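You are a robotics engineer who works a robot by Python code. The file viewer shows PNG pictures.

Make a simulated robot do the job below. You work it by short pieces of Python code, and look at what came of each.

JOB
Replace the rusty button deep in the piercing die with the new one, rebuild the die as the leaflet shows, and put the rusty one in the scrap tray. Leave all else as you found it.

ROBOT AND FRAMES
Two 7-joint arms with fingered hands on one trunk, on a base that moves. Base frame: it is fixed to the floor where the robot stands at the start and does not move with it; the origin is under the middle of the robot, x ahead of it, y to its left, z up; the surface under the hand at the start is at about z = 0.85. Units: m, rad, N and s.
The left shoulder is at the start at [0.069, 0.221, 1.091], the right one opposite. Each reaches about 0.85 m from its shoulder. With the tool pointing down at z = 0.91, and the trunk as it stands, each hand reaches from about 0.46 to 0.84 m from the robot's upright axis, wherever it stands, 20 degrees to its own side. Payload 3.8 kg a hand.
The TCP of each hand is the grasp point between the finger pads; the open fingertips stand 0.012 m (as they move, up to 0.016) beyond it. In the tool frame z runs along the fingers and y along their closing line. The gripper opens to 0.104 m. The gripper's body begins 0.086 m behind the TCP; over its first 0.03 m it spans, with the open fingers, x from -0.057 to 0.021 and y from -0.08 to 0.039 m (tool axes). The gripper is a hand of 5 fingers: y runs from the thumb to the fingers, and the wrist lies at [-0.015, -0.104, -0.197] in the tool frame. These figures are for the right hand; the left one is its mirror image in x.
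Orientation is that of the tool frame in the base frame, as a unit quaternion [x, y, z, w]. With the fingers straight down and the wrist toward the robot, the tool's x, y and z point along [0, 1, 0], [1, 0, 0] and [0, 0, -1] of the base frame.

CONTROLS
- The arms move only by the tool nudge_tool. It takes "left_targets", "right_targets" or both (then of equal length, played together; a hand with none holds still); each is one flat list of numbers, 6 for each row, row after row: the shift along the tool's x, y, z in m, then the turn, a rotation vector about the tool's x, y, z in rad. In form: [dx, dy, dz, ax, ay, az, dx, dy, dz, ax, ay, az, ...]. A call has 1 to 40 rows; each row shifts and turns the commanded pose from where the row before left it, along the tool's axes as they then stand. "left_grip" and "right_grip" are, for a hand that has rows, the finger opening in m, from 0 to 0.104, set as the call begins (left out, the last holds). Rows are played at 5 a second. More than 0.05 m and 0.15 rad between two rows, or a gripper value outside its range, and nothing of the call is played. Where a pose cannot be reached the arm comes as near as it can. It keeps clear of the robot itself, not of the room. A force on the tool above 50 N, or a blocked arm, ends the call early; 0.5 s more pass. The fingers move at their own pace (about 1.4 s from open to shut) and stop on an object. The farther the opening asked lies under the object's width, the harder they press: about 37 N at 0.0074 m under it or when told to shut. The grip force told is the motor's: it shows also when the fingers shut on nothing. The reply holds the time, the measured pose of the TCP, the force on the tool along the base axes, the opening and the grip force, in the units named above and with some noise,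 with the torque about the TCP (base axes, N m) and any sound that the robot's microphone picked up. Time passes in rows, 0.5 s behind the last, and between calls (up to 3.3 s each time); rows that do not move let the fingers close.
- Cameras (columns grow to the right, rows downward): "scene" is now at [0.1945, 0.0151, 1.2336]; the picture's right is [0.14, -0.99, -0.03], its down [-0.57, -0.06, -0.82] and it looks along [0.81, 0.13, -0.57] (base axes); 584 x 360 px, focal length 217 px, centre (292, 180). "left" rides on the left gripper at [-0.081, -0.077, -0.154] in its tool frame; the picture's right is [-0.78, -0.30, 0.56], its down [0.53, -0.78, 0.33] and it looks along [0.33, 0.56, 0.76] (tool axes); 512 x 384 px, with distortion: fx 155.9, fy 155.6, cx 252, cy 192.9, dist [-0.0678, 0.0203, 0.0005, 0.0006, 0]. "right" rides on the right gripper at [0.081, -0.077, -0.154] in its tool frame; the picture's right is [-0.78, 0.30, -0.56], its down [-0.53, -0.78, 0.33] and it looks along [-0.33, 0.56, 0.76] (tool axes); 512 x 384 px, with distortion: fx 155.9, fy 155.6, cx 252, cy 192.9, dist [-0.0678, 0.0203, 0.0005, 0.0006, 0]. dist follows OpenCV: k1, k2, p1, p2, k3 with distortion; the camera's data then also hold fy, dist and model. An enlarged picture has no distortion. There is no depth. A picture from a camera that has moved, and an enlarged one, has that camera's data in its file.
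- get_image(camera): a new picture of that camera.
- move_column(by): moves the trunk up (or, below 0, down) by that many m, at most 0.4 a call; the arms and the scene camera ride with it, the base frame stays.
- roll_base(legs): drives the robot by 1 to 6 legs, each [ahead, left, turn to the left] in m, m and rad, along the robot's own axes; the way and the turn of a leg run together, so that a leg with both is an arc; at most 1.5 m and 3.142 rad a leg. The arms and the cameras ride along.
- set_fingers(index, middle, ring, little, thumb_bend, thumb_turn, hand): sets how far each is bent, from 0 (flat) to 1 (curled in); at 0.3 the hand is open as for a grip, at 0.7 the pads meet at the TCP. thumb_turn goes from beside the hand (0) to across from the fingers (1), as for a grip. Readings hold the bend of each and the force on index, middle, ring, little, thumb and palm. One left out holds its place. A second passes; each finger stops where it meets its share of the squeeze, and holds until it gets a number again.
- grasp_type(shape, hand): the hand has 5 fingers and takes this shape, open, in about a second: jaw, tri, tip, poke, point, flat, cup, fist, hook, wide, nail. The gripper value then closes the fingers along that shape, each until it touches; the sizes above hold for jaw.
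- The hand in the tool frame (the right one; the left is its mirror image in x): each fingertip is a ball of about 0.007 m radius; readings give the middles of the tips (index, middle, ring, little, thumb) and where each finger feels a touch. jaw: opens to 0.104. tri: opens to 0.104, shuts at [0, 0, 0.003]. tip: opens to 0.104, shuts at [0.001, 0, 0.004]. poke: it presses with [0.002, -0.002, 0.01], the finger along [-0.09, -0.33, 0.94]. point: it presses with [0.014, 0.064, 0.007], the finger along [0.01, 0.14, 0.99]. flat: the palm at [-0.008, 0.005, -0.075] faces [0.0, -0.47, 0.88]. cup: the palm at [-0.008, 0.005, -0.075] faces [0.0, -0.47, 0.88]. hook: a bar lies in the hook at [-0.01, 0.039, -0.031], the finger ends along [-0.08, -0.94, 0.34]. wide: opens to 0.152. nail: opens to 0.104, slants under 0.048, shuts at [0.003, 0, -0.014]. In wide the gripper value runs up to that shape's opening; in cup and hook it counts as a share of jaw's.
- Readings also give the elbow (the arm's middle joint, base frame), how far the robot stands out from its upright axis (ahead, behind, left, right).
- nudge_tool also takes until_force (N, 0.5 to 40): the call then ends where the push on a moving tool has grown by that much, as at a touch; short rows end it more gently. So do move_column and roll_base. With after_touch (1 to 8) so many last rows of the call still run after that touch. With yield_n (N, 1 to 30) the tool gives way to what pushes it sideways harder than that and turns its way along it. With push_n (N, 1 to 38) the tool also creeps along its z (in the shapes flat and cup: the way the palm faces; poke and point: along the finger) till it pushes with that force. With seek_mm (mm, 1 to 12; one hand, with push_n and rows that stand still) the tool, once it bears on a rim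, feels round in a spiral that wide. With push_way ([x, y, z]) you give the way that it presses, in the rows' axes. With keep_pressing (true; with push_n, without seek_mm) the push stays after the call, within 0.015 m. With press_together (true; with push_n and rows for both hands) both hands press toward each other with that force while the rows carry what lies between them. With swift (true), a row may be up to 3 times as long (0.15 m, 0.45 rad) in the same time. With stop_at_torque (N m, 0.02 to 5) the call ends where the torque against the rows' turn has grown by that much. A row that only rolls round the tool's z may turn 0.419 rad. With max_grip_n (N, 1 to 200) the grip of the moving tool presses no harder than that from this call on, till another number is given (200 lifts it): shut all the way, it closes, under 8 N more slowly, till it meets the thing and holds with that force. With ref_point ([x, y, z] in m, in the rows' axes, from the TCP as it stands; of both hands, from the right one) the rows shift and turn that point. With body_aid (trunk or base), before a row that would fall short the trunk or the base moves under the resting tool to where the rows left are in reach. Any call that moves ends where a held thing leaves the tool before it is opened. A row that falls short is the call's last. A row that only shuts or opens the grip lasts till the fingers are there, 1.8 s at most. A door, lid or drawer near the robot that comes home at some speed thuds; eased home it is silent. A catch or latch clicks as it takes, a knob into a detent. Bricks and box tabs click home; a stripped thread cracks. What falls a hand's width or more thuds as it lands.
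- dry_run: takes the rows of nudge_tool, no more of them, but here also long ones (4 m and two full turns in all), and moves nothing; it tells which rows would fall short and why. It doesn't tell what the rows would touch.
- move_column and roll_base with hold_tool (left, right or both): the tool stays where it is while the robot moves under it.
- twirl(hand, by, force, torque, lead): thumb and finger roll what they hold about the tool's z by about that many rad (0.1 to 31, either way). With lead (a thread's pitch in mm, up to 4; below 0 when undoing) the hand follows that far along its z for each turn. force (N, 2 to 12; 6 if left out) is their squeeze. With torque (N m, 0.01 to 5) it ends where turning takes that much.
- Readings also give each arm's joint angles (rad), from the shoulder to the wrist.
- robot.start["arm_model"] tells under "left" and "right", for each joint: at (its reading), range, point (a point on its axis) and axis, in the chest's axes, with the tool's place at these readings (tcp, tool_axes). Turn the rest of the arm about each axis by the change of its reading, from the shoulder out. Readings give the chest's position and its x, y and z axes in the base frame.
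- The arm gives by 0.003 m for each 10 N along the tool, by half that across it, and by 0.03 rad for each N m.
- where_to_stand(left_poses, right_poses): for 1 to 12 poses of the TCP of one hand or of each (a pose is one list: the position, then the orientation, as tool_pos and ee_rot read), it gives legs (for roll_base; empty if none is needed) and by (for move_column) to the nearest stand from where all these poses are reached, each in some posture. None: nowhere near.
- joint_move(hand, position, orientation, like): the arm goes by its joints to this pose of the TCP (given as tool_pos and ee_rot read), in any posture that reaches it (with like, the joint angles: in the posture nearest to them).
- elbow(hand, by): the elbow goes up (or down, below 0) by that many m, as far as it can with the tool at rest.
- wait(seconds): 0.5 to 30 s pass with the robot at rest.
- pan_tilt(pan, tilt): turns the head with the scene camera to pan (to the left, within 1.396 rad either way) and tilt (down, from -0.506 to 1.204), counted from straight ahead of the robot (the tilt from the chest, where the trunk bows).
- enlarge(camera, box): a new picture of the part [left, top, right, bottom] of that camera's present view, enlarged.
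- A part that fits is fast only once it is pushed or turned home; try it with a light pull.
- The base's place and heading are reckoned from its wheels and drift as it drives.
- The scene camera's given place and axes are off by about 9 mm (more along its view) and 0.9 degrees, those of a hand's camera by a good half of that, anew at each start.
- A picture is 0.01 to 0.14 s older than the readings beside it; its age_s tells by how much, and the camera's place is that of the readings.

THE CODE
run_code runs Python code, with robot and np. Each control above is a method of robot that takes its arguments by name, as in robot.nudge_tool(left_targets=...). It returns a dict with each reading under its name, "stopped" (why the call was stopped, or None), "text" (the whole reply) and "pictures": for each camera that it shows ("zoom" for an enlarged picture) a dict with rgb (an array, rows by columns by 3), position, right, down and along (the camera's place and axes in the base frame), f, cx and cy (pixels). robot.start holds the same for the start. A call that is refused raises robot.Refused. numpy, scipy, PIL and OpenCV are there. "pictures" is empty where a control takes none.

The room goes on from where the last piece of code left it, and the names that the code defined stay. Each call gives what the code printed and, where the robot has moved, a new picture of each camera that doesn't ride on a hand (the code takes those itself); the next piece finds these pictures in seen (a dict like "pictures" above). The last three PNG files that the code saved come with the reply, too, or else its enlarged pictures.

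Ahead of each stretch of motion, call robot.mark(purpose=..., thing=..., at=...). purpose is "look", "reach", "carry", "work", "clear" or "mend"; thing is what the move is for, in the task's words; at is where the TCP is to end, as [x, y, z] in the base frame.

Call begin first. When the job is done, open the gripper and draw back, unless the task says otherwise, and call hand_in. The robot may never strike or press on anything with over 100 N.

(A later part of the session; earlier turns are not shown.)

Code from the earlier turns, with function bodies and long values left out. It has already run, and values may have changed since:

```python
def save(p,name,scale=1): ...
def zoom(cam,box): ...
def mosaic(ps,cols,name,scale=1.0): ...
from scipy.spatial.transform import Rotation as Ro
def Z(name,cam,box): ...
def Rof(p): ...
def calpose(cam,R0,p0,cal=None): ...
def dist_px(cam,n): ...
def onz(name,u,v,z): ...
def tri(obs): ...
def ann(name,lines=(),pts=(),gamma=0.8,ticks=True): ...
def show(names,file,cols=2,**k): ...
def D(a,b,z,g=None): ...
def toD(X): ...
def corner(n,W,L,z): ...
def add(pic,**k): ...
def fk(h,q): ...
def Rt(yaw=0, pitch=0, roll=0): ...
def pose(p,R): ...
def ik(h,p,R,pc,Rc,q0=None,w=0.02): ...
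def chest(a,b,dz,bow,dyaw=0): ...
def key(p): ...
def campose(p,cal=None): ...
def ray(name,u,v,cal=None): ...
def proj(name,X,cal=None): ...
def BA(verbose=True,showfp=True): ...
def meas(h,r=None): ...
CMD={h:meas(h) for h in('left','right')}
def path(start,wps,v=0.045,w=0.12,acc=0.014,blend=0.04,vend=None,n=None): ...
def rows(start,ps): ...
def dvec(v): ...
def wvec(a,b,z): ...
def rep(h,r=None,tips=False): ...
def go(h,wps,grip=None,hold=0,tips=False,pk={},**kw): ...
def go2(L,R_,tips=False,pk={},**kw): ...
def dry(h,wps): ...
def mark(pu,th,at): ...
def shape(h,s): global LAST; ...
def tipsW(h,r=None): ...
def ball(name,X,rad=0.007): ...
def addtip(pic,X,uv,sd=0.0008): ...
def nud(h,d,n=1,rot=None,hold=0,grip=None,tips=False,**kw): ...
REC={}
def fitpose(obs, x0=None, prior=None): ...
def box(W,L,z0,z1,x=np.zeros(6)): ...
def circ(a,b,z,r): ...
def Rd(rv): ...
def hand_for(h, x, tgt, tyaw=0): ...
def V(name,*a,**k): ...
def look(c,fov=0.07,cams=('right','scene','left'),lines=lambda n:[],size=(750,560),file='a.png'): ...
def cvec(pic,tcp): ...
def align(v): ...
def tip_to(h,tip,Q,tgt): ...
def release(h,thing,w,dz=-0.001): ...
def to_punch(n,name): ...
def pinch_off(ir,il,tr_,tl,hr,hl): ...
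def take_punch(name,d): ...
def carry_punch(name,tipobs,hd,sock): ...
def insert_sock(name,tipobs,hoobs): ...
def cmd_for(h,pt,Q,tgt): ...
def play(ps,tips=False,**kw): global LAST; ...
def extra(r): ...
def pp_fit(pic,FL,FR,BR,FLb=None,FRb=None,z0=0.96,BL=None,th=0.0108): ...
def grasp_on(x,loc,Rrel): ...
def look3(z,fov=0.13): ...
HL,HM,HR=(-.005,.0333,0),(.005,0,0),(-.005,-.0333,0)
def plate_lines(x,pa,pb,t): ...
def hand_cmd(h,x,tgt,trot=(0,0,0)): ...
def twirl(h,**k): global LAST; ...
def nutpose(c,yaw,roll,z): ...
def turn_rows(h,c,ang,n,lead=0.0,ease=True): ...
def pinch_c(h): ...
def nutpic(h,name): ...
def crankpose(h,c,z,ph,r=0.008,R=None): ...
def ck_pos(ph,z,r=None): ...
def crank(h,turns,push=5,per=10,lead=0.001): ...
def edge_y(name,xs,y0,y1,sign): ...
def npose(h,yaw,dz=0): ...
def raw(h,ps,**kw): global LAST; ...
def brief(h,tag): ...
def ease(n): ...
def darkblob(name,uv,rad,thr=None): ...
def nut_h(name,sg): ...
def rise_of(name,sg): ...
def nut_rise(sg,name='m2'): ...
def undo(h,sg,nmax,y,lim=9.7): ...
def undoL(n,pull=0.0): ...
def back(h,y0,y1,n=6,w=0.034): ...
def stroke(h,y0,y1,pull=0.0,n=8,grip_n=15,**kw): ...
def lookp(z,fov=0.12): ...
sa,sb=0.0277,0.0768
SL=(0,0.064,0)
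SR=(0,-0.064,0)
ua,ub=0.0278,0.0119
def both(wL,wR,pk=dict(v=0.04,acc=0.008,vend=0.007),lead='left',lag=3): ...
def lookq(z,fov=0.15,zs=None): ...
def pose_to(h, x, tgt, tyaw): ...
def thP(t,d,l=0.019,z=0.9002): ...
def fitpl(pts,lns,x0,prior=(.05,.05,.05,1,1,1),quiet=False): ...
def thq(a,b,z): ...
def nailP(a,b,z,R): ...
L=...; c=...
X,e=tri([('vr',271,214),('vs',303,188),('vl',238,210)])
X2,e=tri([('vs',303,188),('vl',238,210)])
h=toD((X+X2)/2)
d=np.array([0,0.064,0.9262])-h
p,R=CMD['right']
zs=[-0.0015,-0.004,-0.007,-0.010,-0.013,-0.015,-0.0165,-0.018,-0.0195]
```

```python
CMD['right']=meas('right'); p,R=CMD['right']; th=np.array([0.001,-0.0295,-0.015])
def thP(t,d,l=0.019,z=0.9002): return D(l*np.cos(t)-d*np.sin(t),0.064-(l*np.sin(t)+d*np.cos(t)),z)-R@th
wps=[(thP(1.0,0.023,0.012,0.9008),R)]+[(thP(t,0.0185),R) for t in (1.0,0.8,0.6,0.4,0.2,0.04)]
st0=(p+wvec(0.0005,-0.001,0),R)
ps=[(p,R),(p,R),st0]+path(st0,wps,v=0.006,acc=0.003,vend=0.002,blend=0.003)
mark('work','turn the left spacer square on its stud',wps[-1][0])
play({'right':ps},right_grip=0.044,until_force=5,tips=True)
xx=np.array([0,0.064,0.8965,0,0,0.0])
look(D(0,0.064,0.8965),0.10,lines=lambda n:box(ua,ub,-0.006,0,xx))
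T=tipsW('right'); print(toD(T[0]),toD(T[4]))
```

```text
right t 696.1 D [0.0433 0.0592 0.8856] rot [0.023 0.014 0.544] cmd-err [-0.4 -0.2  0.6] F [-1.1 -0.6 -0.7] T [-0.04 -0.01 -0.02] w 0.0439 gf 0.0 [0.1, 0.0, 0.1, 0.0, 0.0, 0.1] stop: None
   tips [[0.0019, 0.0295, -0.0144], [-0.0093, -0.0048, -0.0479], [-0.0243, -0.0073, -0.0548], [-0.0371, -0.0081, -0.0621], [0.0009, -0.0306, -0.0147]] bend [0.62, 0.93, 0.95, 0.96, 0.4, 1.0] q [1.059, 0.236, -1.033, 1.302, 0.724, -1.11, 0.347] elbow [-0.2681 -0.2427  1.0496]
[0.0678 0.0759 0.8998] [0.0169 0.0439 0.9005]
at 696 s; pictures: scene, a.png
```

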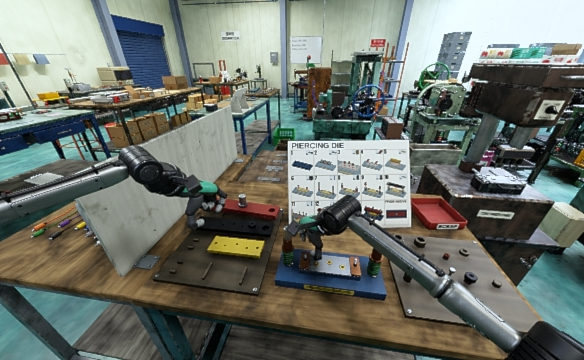

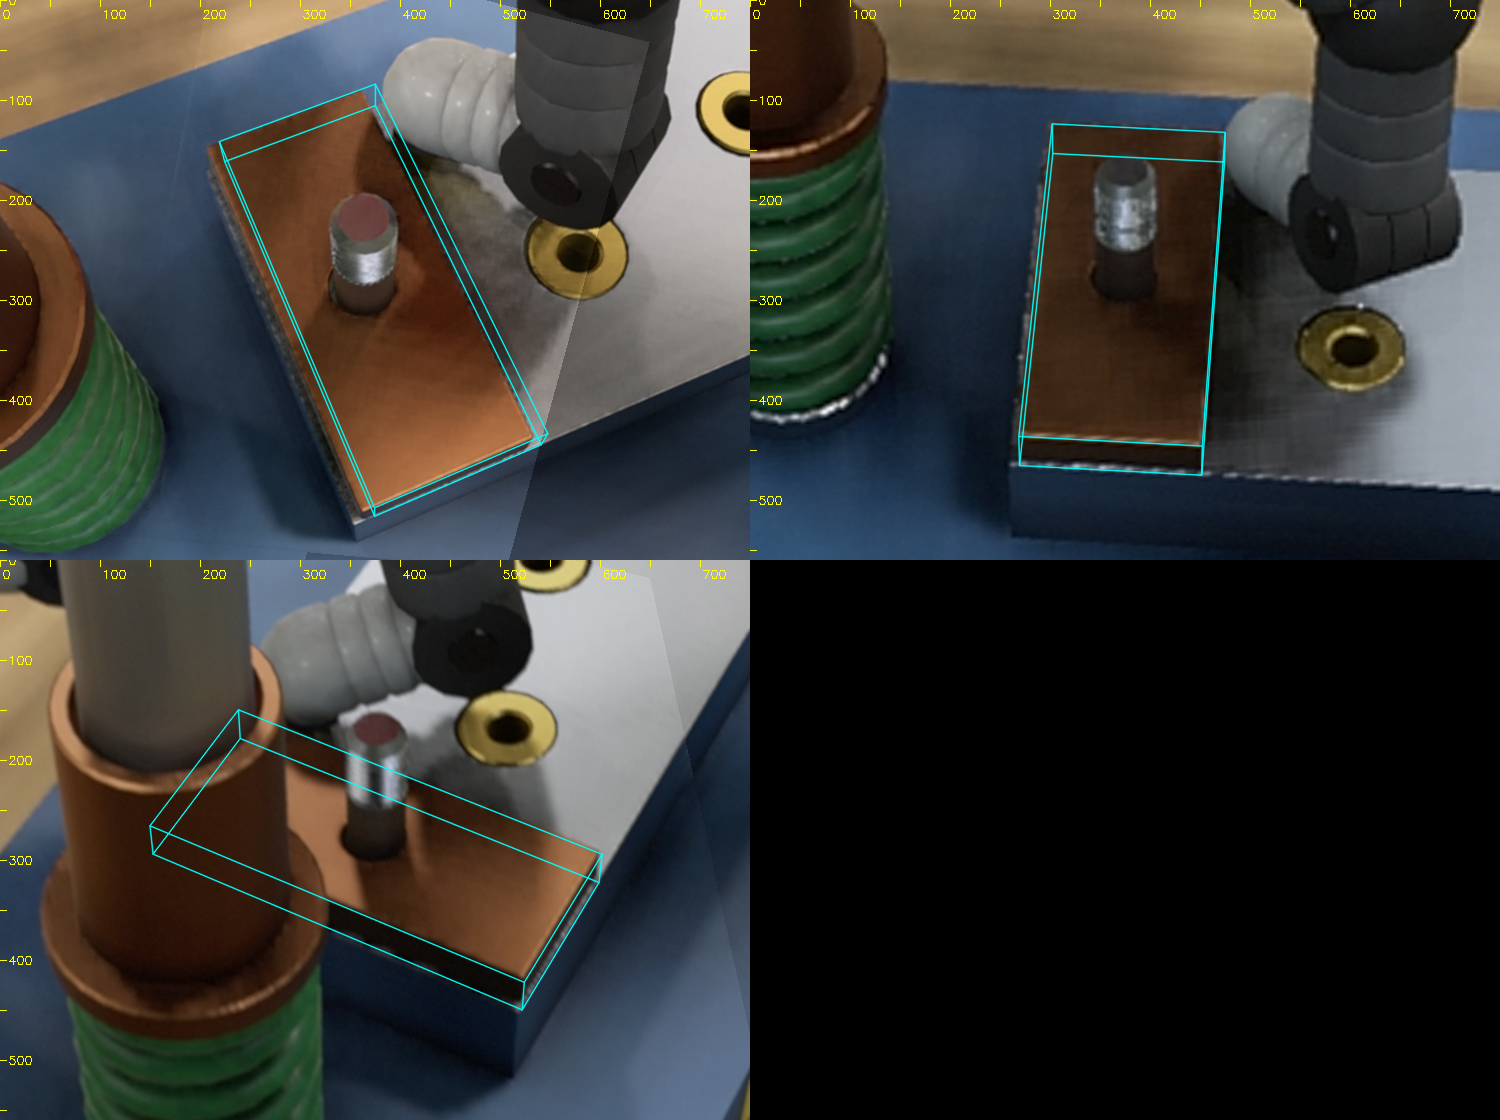

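```python
xst=REC['st_rest'].copy()
mark('reach','stripper on its rest',D(xst[0],xst[1],0.8805))
shape('left','tri')
print(sa,sb,HL,HM,HR,SL,SR)
V('w','scene',D(*xst[:3]),0.2,(1500,700),maxtiles=5); V('vl','left',D(*xst[:3]),0.2,(1500,800),maxtiles=6)
mosaic([ann(n,gamma=.7,lines=box(sa,sb,-0.01,0,xst)) for n in ('w','vl')],1,'a.png')
```

```text
left t 697.0 D [0.0004 0.3105 0.998 ] rot [-0.006  0.002 -0.306] cmd-err [ 0.2 -0.1 -0.9] F [0.2 0.3 0.4] T [ 0.02 -0.   -0.03] w 0.0997 gf 0.0 [0.0, 0.1, 0.0, 0.0, 0.0, 0.0] stop: None
   tips [[-0.0084, 0.0556, 0.0037], [0.0091, 0.0548, 0.0043], [0.0248, -0.0062, -0.0551], [0.0363, -0.0075, -0.0626], [-0.0001, -0.0586, 0.0016]] bend [0.32, 0.33, 0.95, 0.96, 0.31, 0.97] q [1.443, 1.213, -1.339, 1.784, 1.328, -0.993, 0.304] elbow [-0.3883  0.5076  1.183 ]
0.0277 0.0768 (-0.005, 0.0333, 0) (0.005, 0, 0) (-0.005, -0.0333, 0) (0, 0.064, 0) (0, -0.064, 0)
at 697 s; pictures: scene, a.png
```

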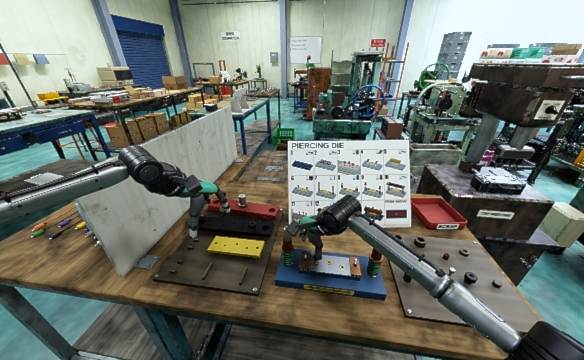

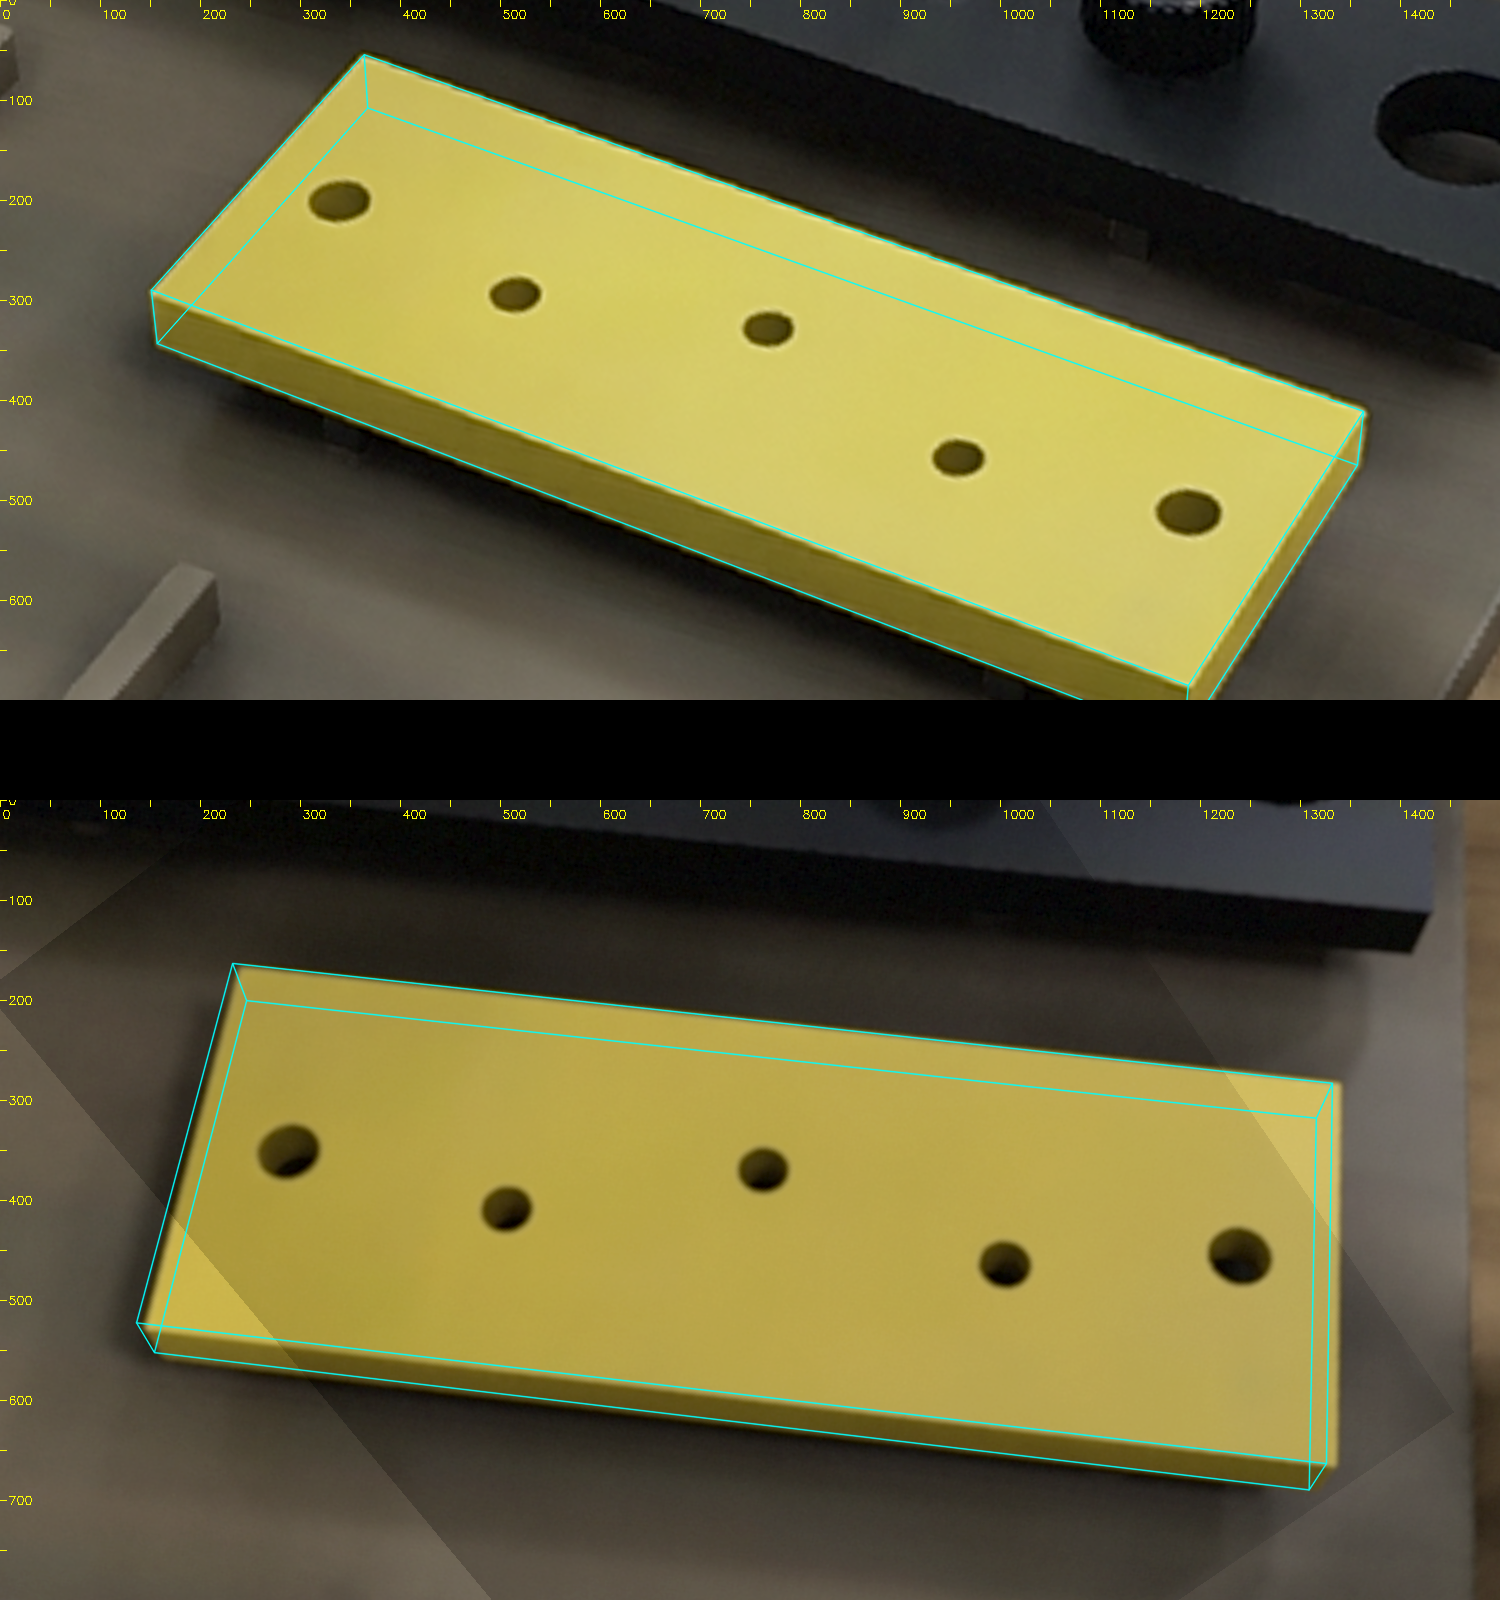

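```python
p,R=CMD['right']
RW=(D(0.0,-0.31,1.0),Rt(0.3))
wR=[(p+wvec(0,-0.003,0.004),R),(p+wvec(0,-0.008,0.06),Rt(0.5)),(D(0.035,-0.03,1.025),Rt(0.45)),(D(0.02,-0.18,1.03),Rt(0.35)),RW]
wL=[(D(0.0362,0.2705,0.94),Rt(0)),(D(0.0362,0.2705,0.897),Rt(0))]
A=path(CMD['right'],wR,v=0.04,acc=0.006,vend=0.008,blend=0.035); n=len(A)
B=path(CMD['left'],wL,v=0.02,acc=0.005,vend=0.004,blend=0.03); B=[CMD['left']]*(n-len(B))+B
print(n,len(B),min(np.linalg.norm(a[0]-b[0]) for a,b in zip(A,B)),robot.dry_run(left_targets=rows(CMD['left'],B),right_targets=rows(CMD['right'],A))['text'].split('\n')[0])
play({'left':B,'right':A},left_grip=0.066,tips=True)
T=tipsW('left'); print([toD(T[i]).round(4) for i in (0,1,4)])
V('w','scene',D(*xst[:3]),0.2,(1500,700),maxtiles=5); V('vl','left',D(*xst[:3]),0.2,(1500,800),maxtiles=6)
mosaic([ann(n,gamma=.7,lines=box(sa,sb,-0.01,0,xst)) for n in ('w','vl')],1,'a.png')
```

```text
17 17 0.27207932966370646 every row is in reach
left t 700.9 D [0.0375 0.2713 0.8967] rot [-0.004  0.005 -0.004] cmd-err [ 1.3  0.8 -0.3] F [ 0.  -0.7 -0.5] T [-0.04  0.01  0.  ] w 0.0651 gf 0.1 [0.0, 0.0, 0.0, 0.1, 0.1, 0.0] stop: None
   tips [[-0.0085, 0.0387, 0.0037], [0.0097, 0.0401, 0.004], [0.0248, -0.0062, -0.0551], [0.0363, -0.0075, -0.0626], [-0.0006, -0.0406, 0.0026]] bend [0.45, 0.45, 0.95, 0.96, 0.45, 0.99] q [1.3, 0.974, -1.415, 1.655, 0.897, -0.969, 0.845] elbow [-0.3376  0.4688  1.1403]
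right t 700.9 D [ 0.0012 -0.311   0.9995] rot [ 0.002 -0.007  0.301] cmd-err [ 1.2 -1.  -0.5] F [ 0.6 -0.8 -0.4] T [-0.05  0.    0.  ] w 0.0439 gf 0.0 [0.1, 0.0, 0.0, 0.1, 0.0, 0.0] stop: None
   tips [[0.0019, 0.0295, -0.0144], [-0.0084, -0.0042, -0.0459], [-0.0243, -0.0073, -0.0548], [-0.0371, -0.0081, -0.0621], [0.0009, -0.0306, -0.0147]] bend [0.62, 0.93, 0.95, 0.96, 0.4, 1.0] q [0.831, 1.122, -0.56, 1.733, 1.216, -1.196, 0.101] elbow [-0.4017 -0.4553  1.1158]
[array([0.0762, 0.2626, 0.8928]), array([0.0777, 0.2808, 0.8925]), array([-0.0031,  0.2708,  0.8943])]
at 701 s; pictures: scene, a.png
```

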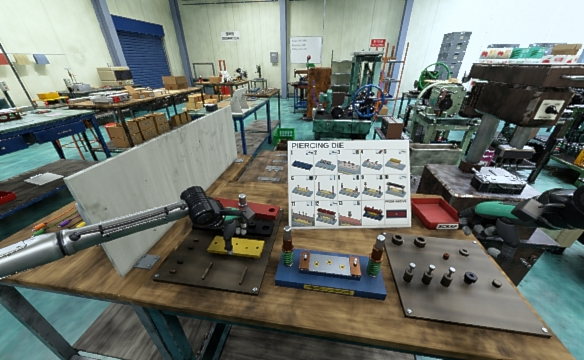

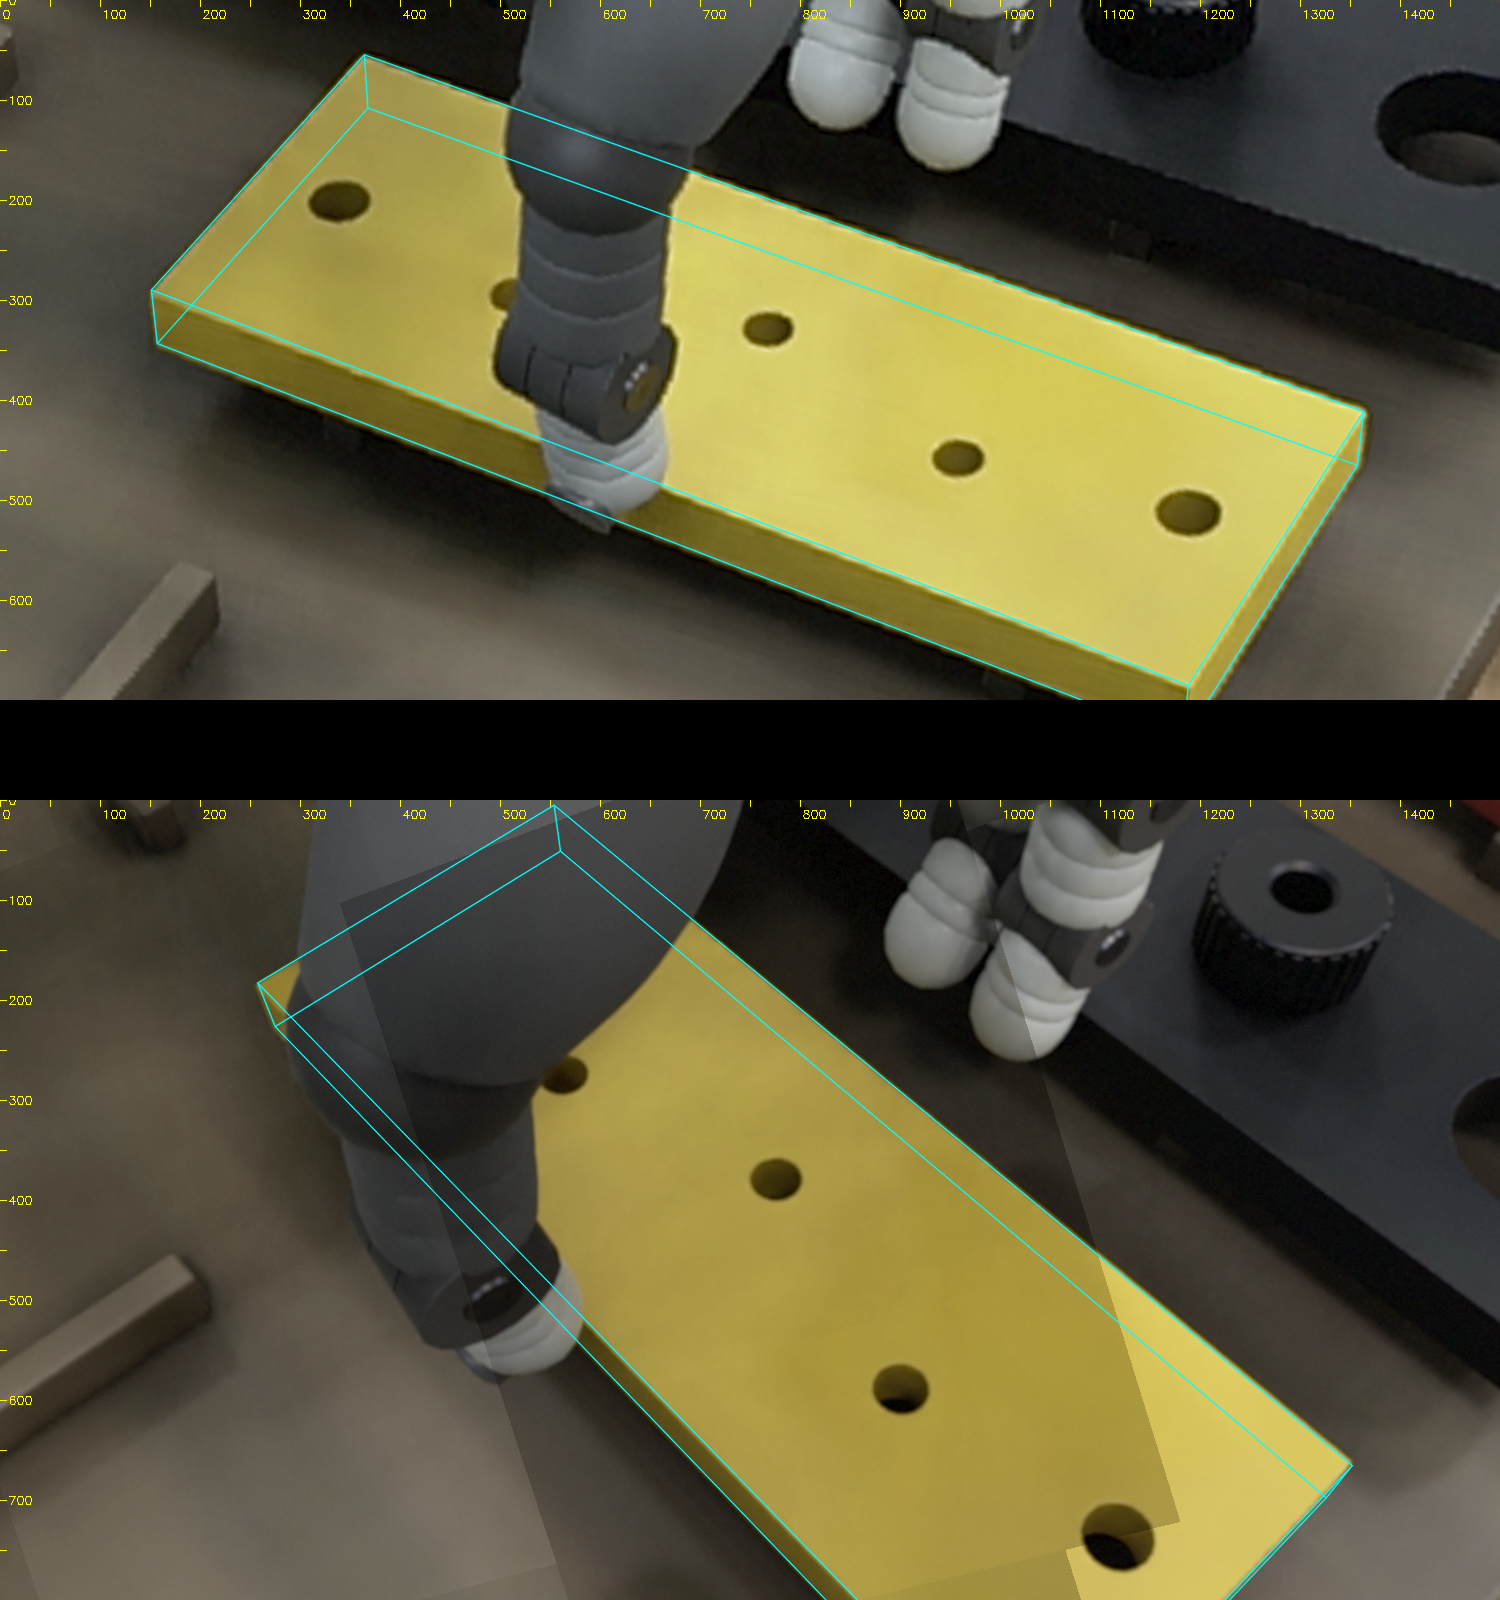

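```python
go('left',[(D(0.0366,0.2705,0.8805),Rt(0))],pk=dict(v=0.008,acc=0.004,vend=0.002))
p,R=CMD['left']
play({'left':[(p,R)]*3},left_grip=0.0,max_grip_n=24,tips=True)
T=tipsW('left'); print([toD(T[i]).round(4) for i in (0,1,4)])
```

```text
left t 702.3 D [0.0362 0.2713 0.882 ] rot [-0.001 -0.012 -0.004] cmd-err [-0.4  0.8  1.5] F [-1.9  0.1  4. ] T [ 0.07 -0.21  0.05] w 0.0647 gf 0.1 [0.0, 4.2, 0.0, 0.0, 0.0, 0.1] stop: None
   > left_touch: [-, [0.0092, 0.0535, -0.0018], -, -, -]
left t 704.4 D [0.037  0.2702 0.8788] rot [-0.004 -0.002 -0.006] cmd-err [ 0.4 -0.3 -1.7] F [ 1.6  0.1 -0.7] T [ 0.02 -0.02  0.  ] w 0.0442 gf 24.2 [12.5, 12.5, 0.1, 0.0, 24.5, 0.0] stop: None
   tips [[-0.0082, 0.029, 0.0037], [0.0078, 0.0291, 0.0032], [0.0249, -0.007, -0.0634], [0.036, -0.0073, -0.0687], [-0.0001, -0.0361, 0.0027]] bend [0.53, 0.53, 1.0, 1.0, 0.53, 1.0] q [1.3, 0.97, -1.463, 1.648, 0.866, -0.929, 0.881] elbow [-0.338   0.4694  1.1399]
   > left_mean force: [-0.14, 0.07, 0.97]
   > left_touch: [[-0.0085, 0.0254, 0.0041], [0.0076, 0.024, 0.0042], -, -, [0.0, -0.0305, 0.0029]]
   > right_mean force: [0.03, 0.25, -0.01]
[array([0.066 , 0.2618, 0.8752]), array([0.0662, 0.2778, 0.8756]), array([0.0009, 0.2703, 0.876 ])]
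at 704 s; pictures: scene
```

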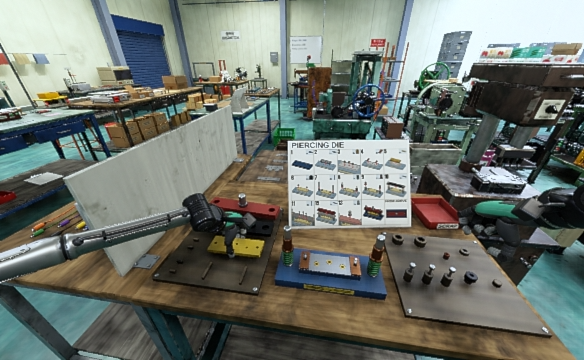

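```python
mark('carry','stripper onto the studs',D(0.0035,0,0.905))
go('left',[(CMD['left'][0]+[0,0,0.04],Rt(0))],pk=dict(v=0.014,acc=0.004,vend=0.006),tips=True)
p,R=meas('left'); c=toD(p); xg=np.array([c[0]-0.003,c[1],c[2]+0.0025,0,0,0])
V('w','scene',D(*xg[:3]),0.2,(1500,750),maxtiles=5); V('vl','left',D(*xg[:3]),0.22,(1500,800),maxtiles=6)
mosaic([ann(n,gamma=.7,lines=box(sa,sb,-0.01,0,xg)) for n in ('w','vl')],1,'a.png')
```

```text
left t 705.9 D [0.0372 0.271  0.9194] rot [-0.004 -0.002 -0.008] cmd-err [ 0.5  0.6 -0.5] F [ 0.4  1.2 -6.5] T [-0.03  0.   -0.01] w 0.0432 gf 23.8 [11.9, 12.1, 0.1, 0.0, 24.1, 0.0] stop: None
   tips [[-0.0082, 0.029, 0.0037], [0.0091, 0.029, 0.0042], [0.0258, -0.004, -0.0658], [0.0374, -0.0059, -0.0715], [-0.0001, -0.0361, 0.0027]] bend [0.53, 0.53, 1.0, 1.0, 0.53, 1.0] q [1.351, 0.993, -1.417, 1.691, 0.927, -1.007, 0.841] elbow [-0.3399  0.4709  1.1492]
   > left_touch: [[-0.0076, 0.0245, 0.0036], [0.0092, 0.0248, 0.0034], -, -, [0.0003, -0.0305, 0.0032]]
at 706 s; pictures: scene, a.png
```

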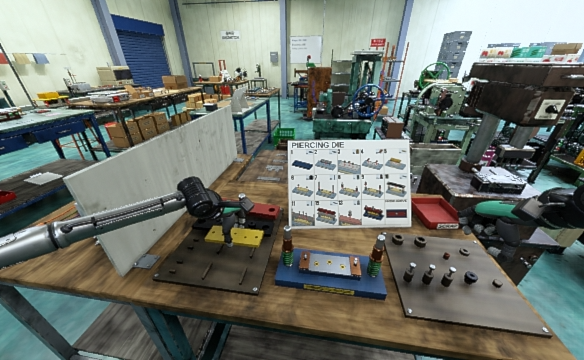

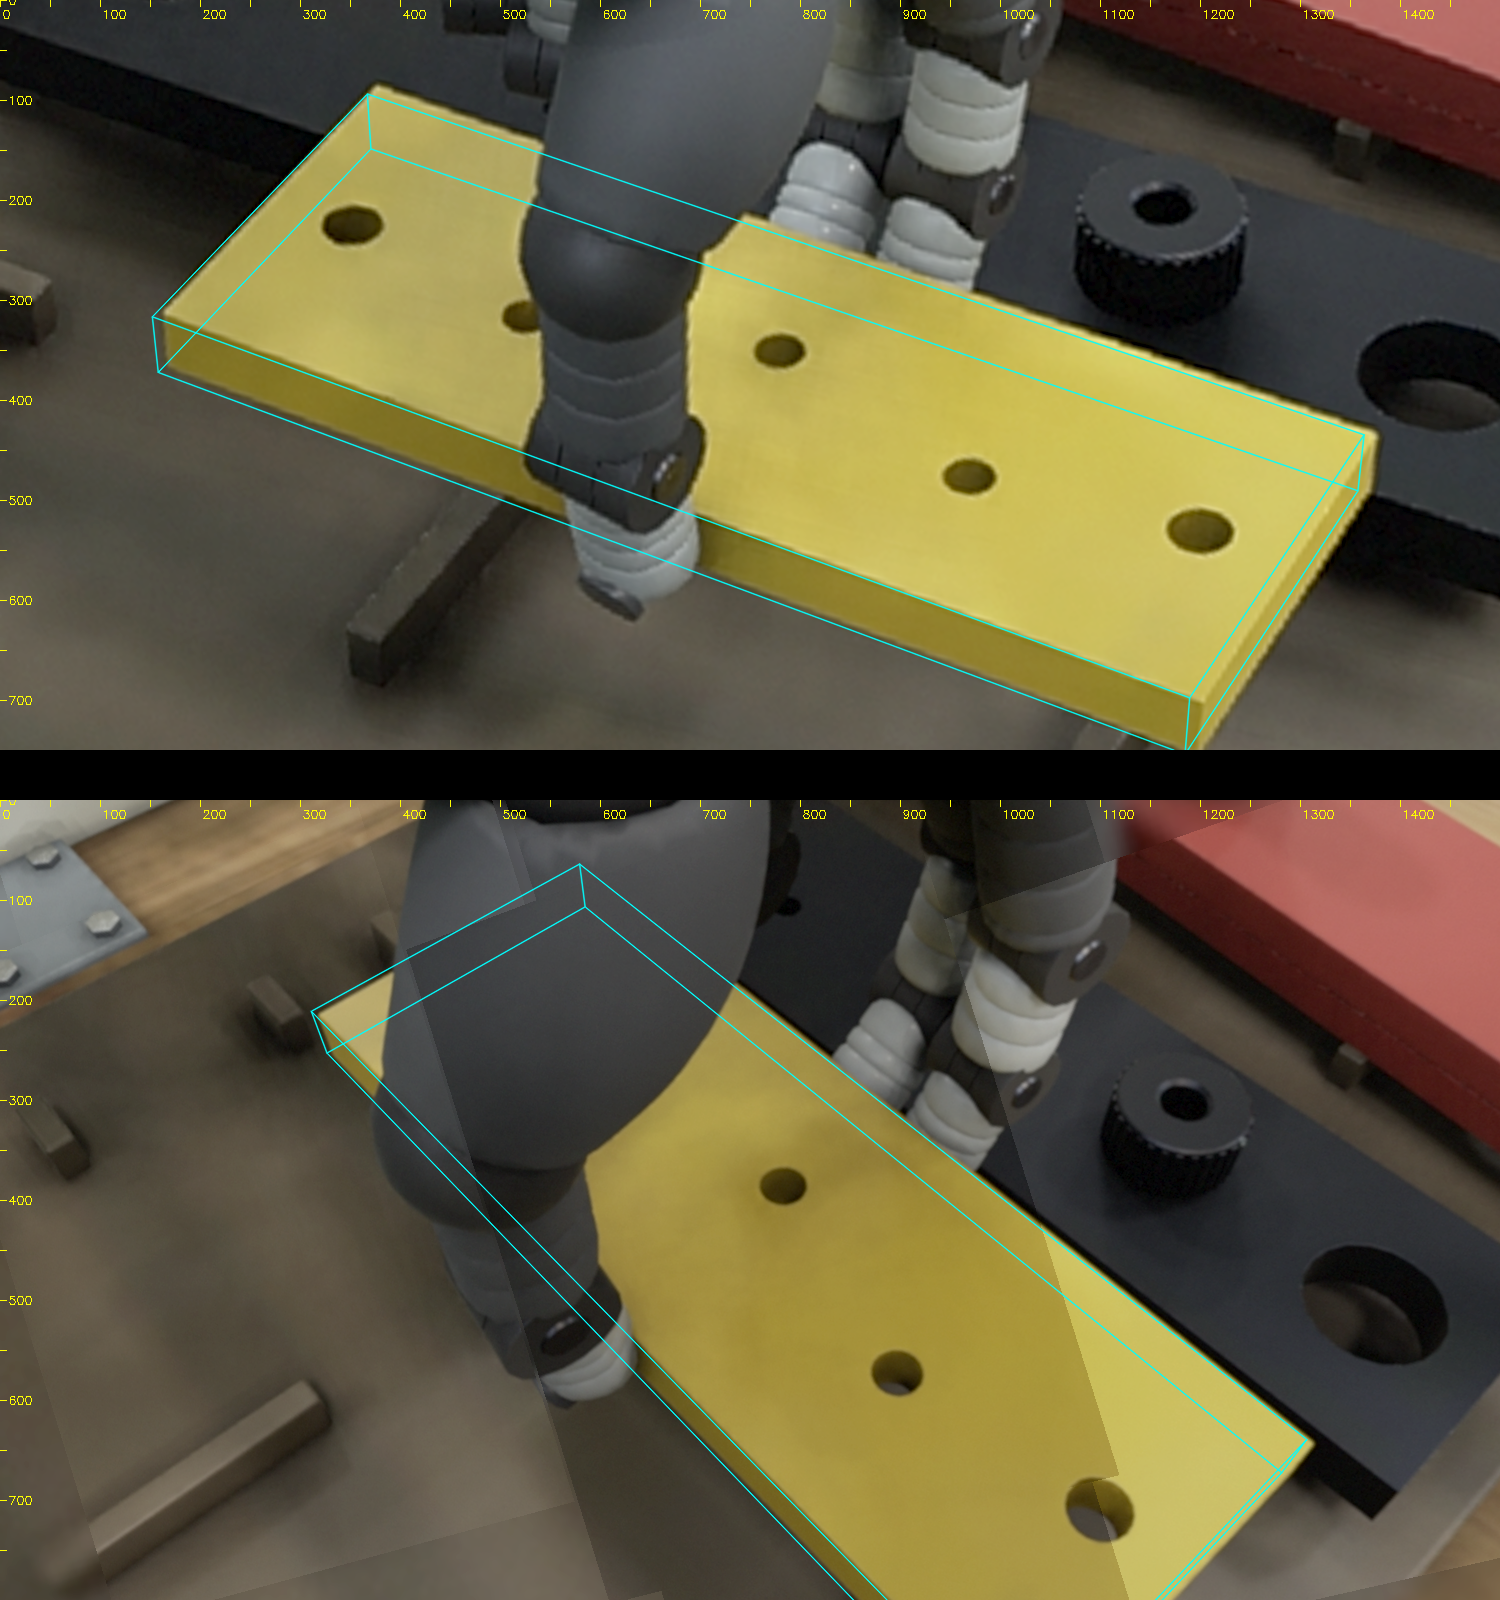

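```python
wps=[(D(0.032,0.255,1.028),Rt(0)),(D(0.0028,0.0,1.034),Rt(0)),(D(0.0028,0.0005,0.932),Rt(0))]
pk=dict(v=0.03,acc=0.006,vend=0.004,blend=0.035)
t=robot.dry_run(left_targets=rows(CMD['left'],path(CMD['left'],wps,**pk)))['text']; print(t.split('\n')[0])
if 'every row is in reach' in t:
    go('left',wps,pk=pk,tips=True)
    p,R=meas('left'); c=toD(p); xg=np.array([c[0]-0.0028,c[1]-0.0005,c[2]+0.003,0,0,0])
    V('w','scene',D(0,0,0.925),0.2,(1500,750),maxtiles=5); V('vr','right',D(0,-0.04,0.925),0.14,(1500,800),maxtiles=6)
    mosaic([ann(n,gamma=.7,lines=box(sa,sb,-0.01,0,xg)) for n in ('w','vr')],1,'a.png')
```

```text
every row is in reach
left t 711.1 D [0.0019 0.0011 0.933 ] rot [-0.004 -0.002 -0.008] cmd-err [-0.9  0.6  1. ] F [-0.2  0.3 -6. ] T [ 0.05  0.01 -0.01] w 0.0435 gf 23.9 [12.1, 11.7, 0.1, 0.0, 24.0, 0.0] stop: None
   tips [[-0.0082, 0.029, 0.0037], [0.0091, 0.029, 0.0042], [0.0258, -0.004, -0.0658], [0.0374, -0.0059, -0.0715], [-0.0001, -0.0361, 0.0027]] bend [0.53, 0.53, 1.0, 1.0, 0.53, 1.0] q [1.433, 0.354, -1.515, 1.597, 0.738, -1.353, 1.309] elbow [-0.2369  0.3154  1.1418]
   > left_touch: [[-0.0075, 0.0251, 0.004], [0.0095, 0.0247, 0.0037], -, -, [-0.0007, -0.0311, 0.0024]]
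at 711 s; pictures: scene, a.png
```

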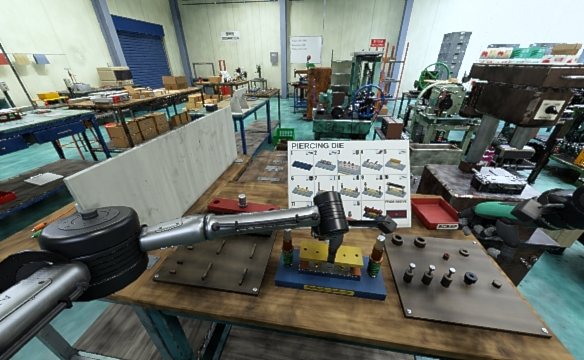

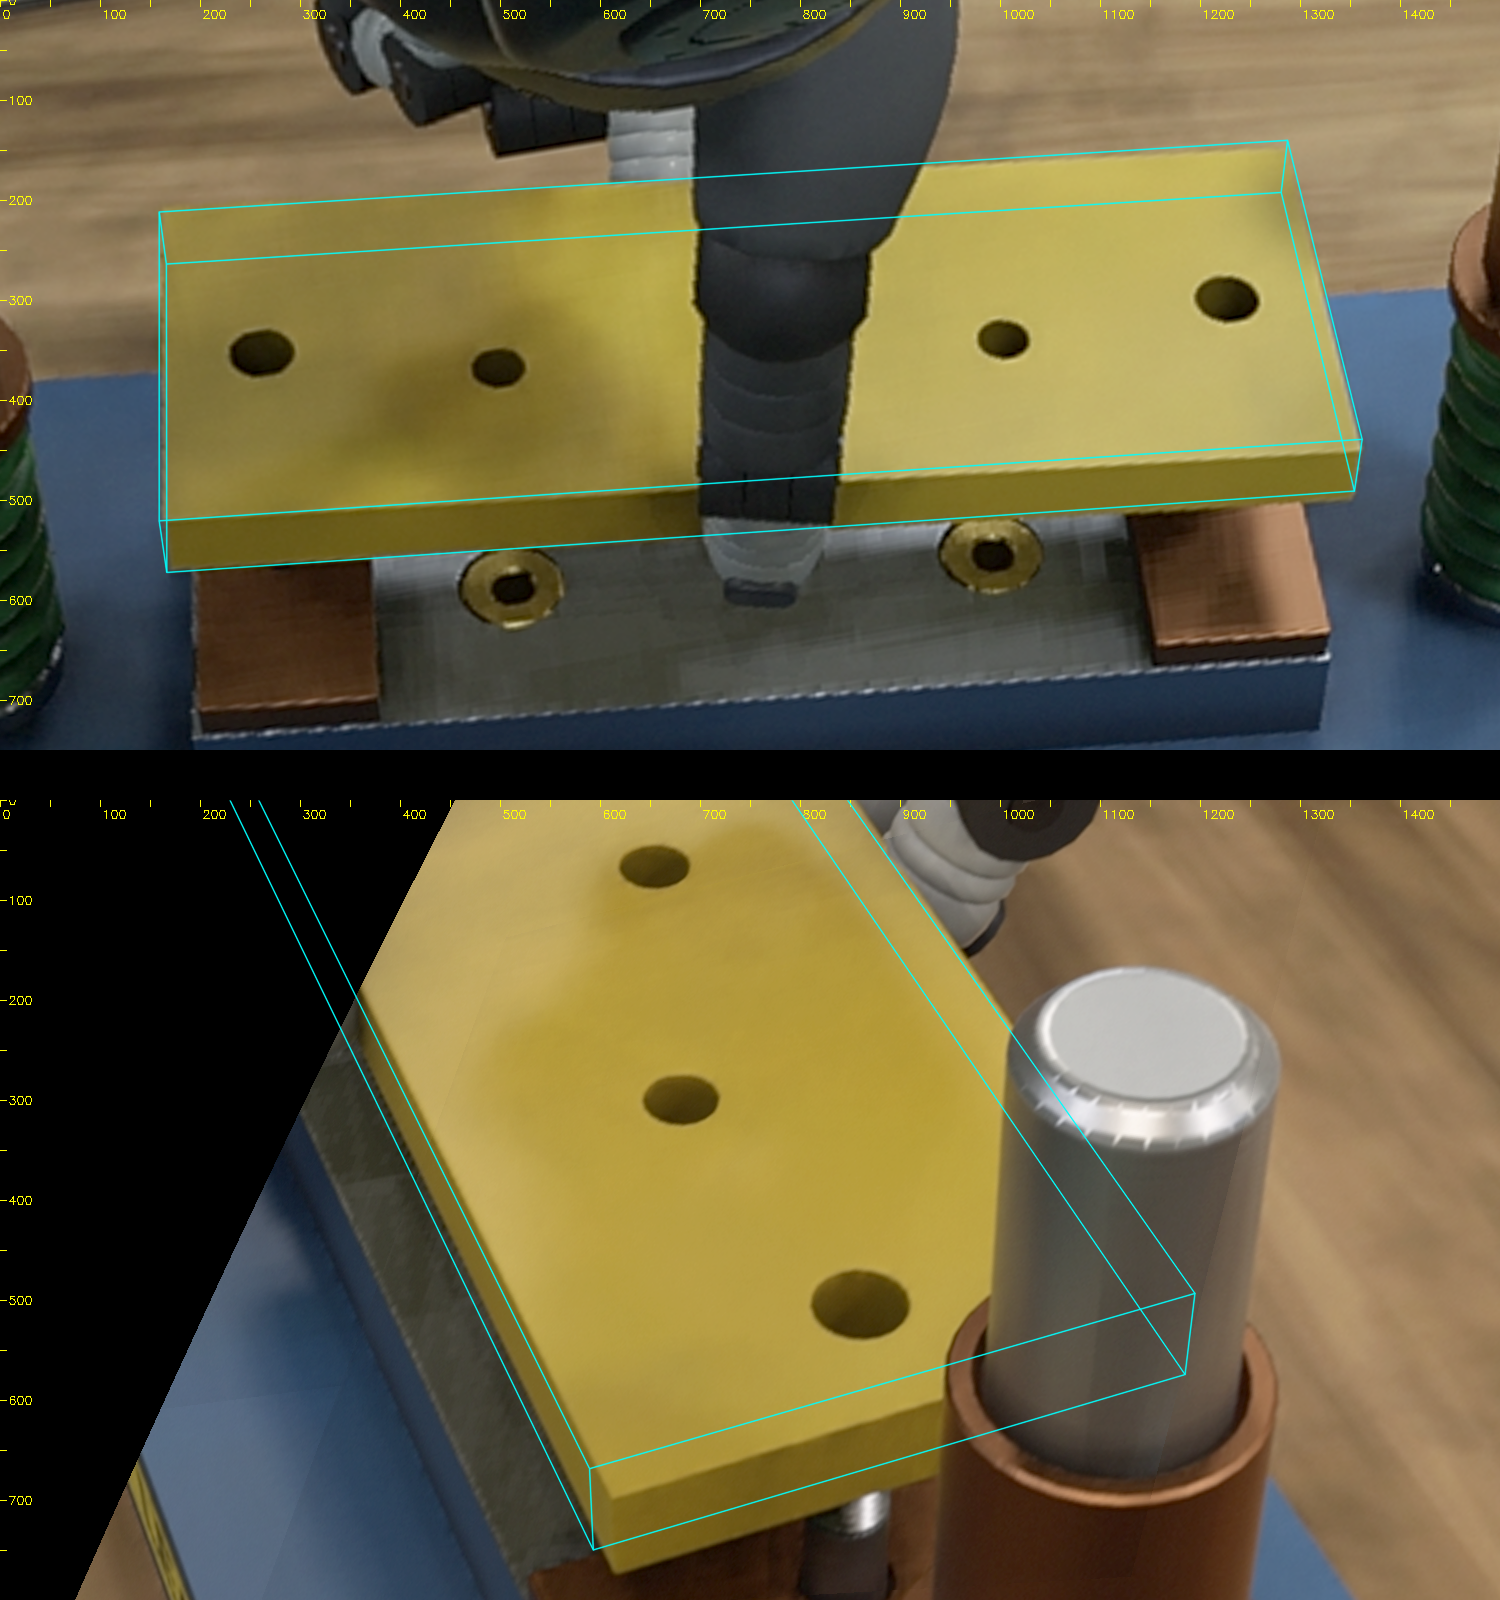

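```python
hs=[(SL,(262,353)),(HL,(498,368)),(HR,(1003,339)),(SR,(1227,299))]
o=[('w',l,*darkblob('w',uv,45)) for l,uv in hs]; print([np.round(q[2:],1) for q in o])
o+=[('w',(sa,sb,0),160,209),('w',(-sa,sb,0),160,521),('w',(sa,-sb,0),1284,147),('w',(-sa,-sb,0),1361,449),('w',(-sa,sb,-0.01),167,572),('w',(-sa,-sb,-0.01),1353,500)]
xs_=fitpose(o,xg)
print('die plate corners',proj('w',D(-sa,sb,0.8905)),proj('w',D(-sa,-sb,0.8905)),'buttons',proj('w',D(-0.005,0.0333,0.8905)),proj('w',D(-0.005,-0.0333,0.8905)))
print('right cam stud',proj('vr',D(0,-0.064,0.8965)),proj('vr',D(0,-0.064,0.918)),'pillar top',proj('vr',D(0,-0.11,0.9995)))
W_=lambda x,l: D(*(Ro.from_rotvec(x[3:]).apply(np.array(l,float))+x[:3]))
print([proj('vr',W_(xs_,l)).round(0) for l in (SR,HR,HM,(-sa,-sb,0))])
```

```text
[array([261.6, 353.8]), array([498.3, 368.4]), array([1003.5,  339.7]), array([1227.2,  299.5])]
pose [-0.0004  0.0004  0.9349  0.0175 -0.0111  0.0046] res [-2.2  0.4 -1.6  0.4 -0.3 -0.   0.1 -0.5 -0.4 -0.2  2.1 -0.3  1.7  0.6  0.3  0.   1.3 -0.3 -0.9 -0.1]
die plate corners [196.6747 739.8512] [1331.49    659.4259] buttons [512.589  588.2769] [992.3425 555.1384]
right cam stud [844.2899 782.7749] [848.7046 625.4605] pillar top [1148.6846  239.3184]
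[array([849., 498.]), array([669., 293.]), array([643.,  60.]), array([601., 692.])]
at 711 s; pictures: none, as the robot has not moved
```

```python
xs_[0]+=0.0002
pT,RT=hand_cmd('left',xs_,(0,0,0.9305))
go('left',[(pT,RT)],pk=dict(v=0.004,acc=0.002,vend=0.002))
xg=np.array([0,0,0.9305,0,0,0])
V('w','scene',D(0,0,0.925),0.2,(1500,750),maxtiles=5); V('vr','right',D(0,-0.04,0.925),0.14,(1500,800),maxtiles=6)
o=[('w',l,*darkblob('w',proj('w',W_(xg,l)),45)) for l in (SL,HL,HR,SR)]
xs2_=fitpose(o,xg,prior=[.05,.05,.001,.01,.01,.2])
mosaic([ann(n,gamma=.7,lines=box(sa,sb,-0.01,0,xg)+[circ(0,s*0.064,0.9305,0.0043) for s in (1,-1)]+[circ(0,-0.064,0.8965,0.0038)]) for n in ('w','vr')],1,'a.png')
```

```text
left t 712.0 D [0.0034 0.0006 0.9278] rot [-0.013  0.012 -0.004] cmd-err [0.4 0.5 0.2] F [-0.1  0.3 -6.5] T [ 0.03 -0.03  0.  ] w 0.0435 gf 24.4 [12.0, 11.8, 0.0, 0.0, 23.9, 0.0] stop: None
   > left_touch: [[-0.0077, 0.0252, 0.0041], [0.0088, 0.0247, 0.0038], -, -, [-0.0002, -0.031, 0.0028]]
pose [0.0008 0.0005 0.9291 0.0061 0.0004 0.0018] res [-0.5 -0.  -0.1  0.1  0.1  0.1  0.6 -0.2]
at 712 s; pictures: scene, a.png
```

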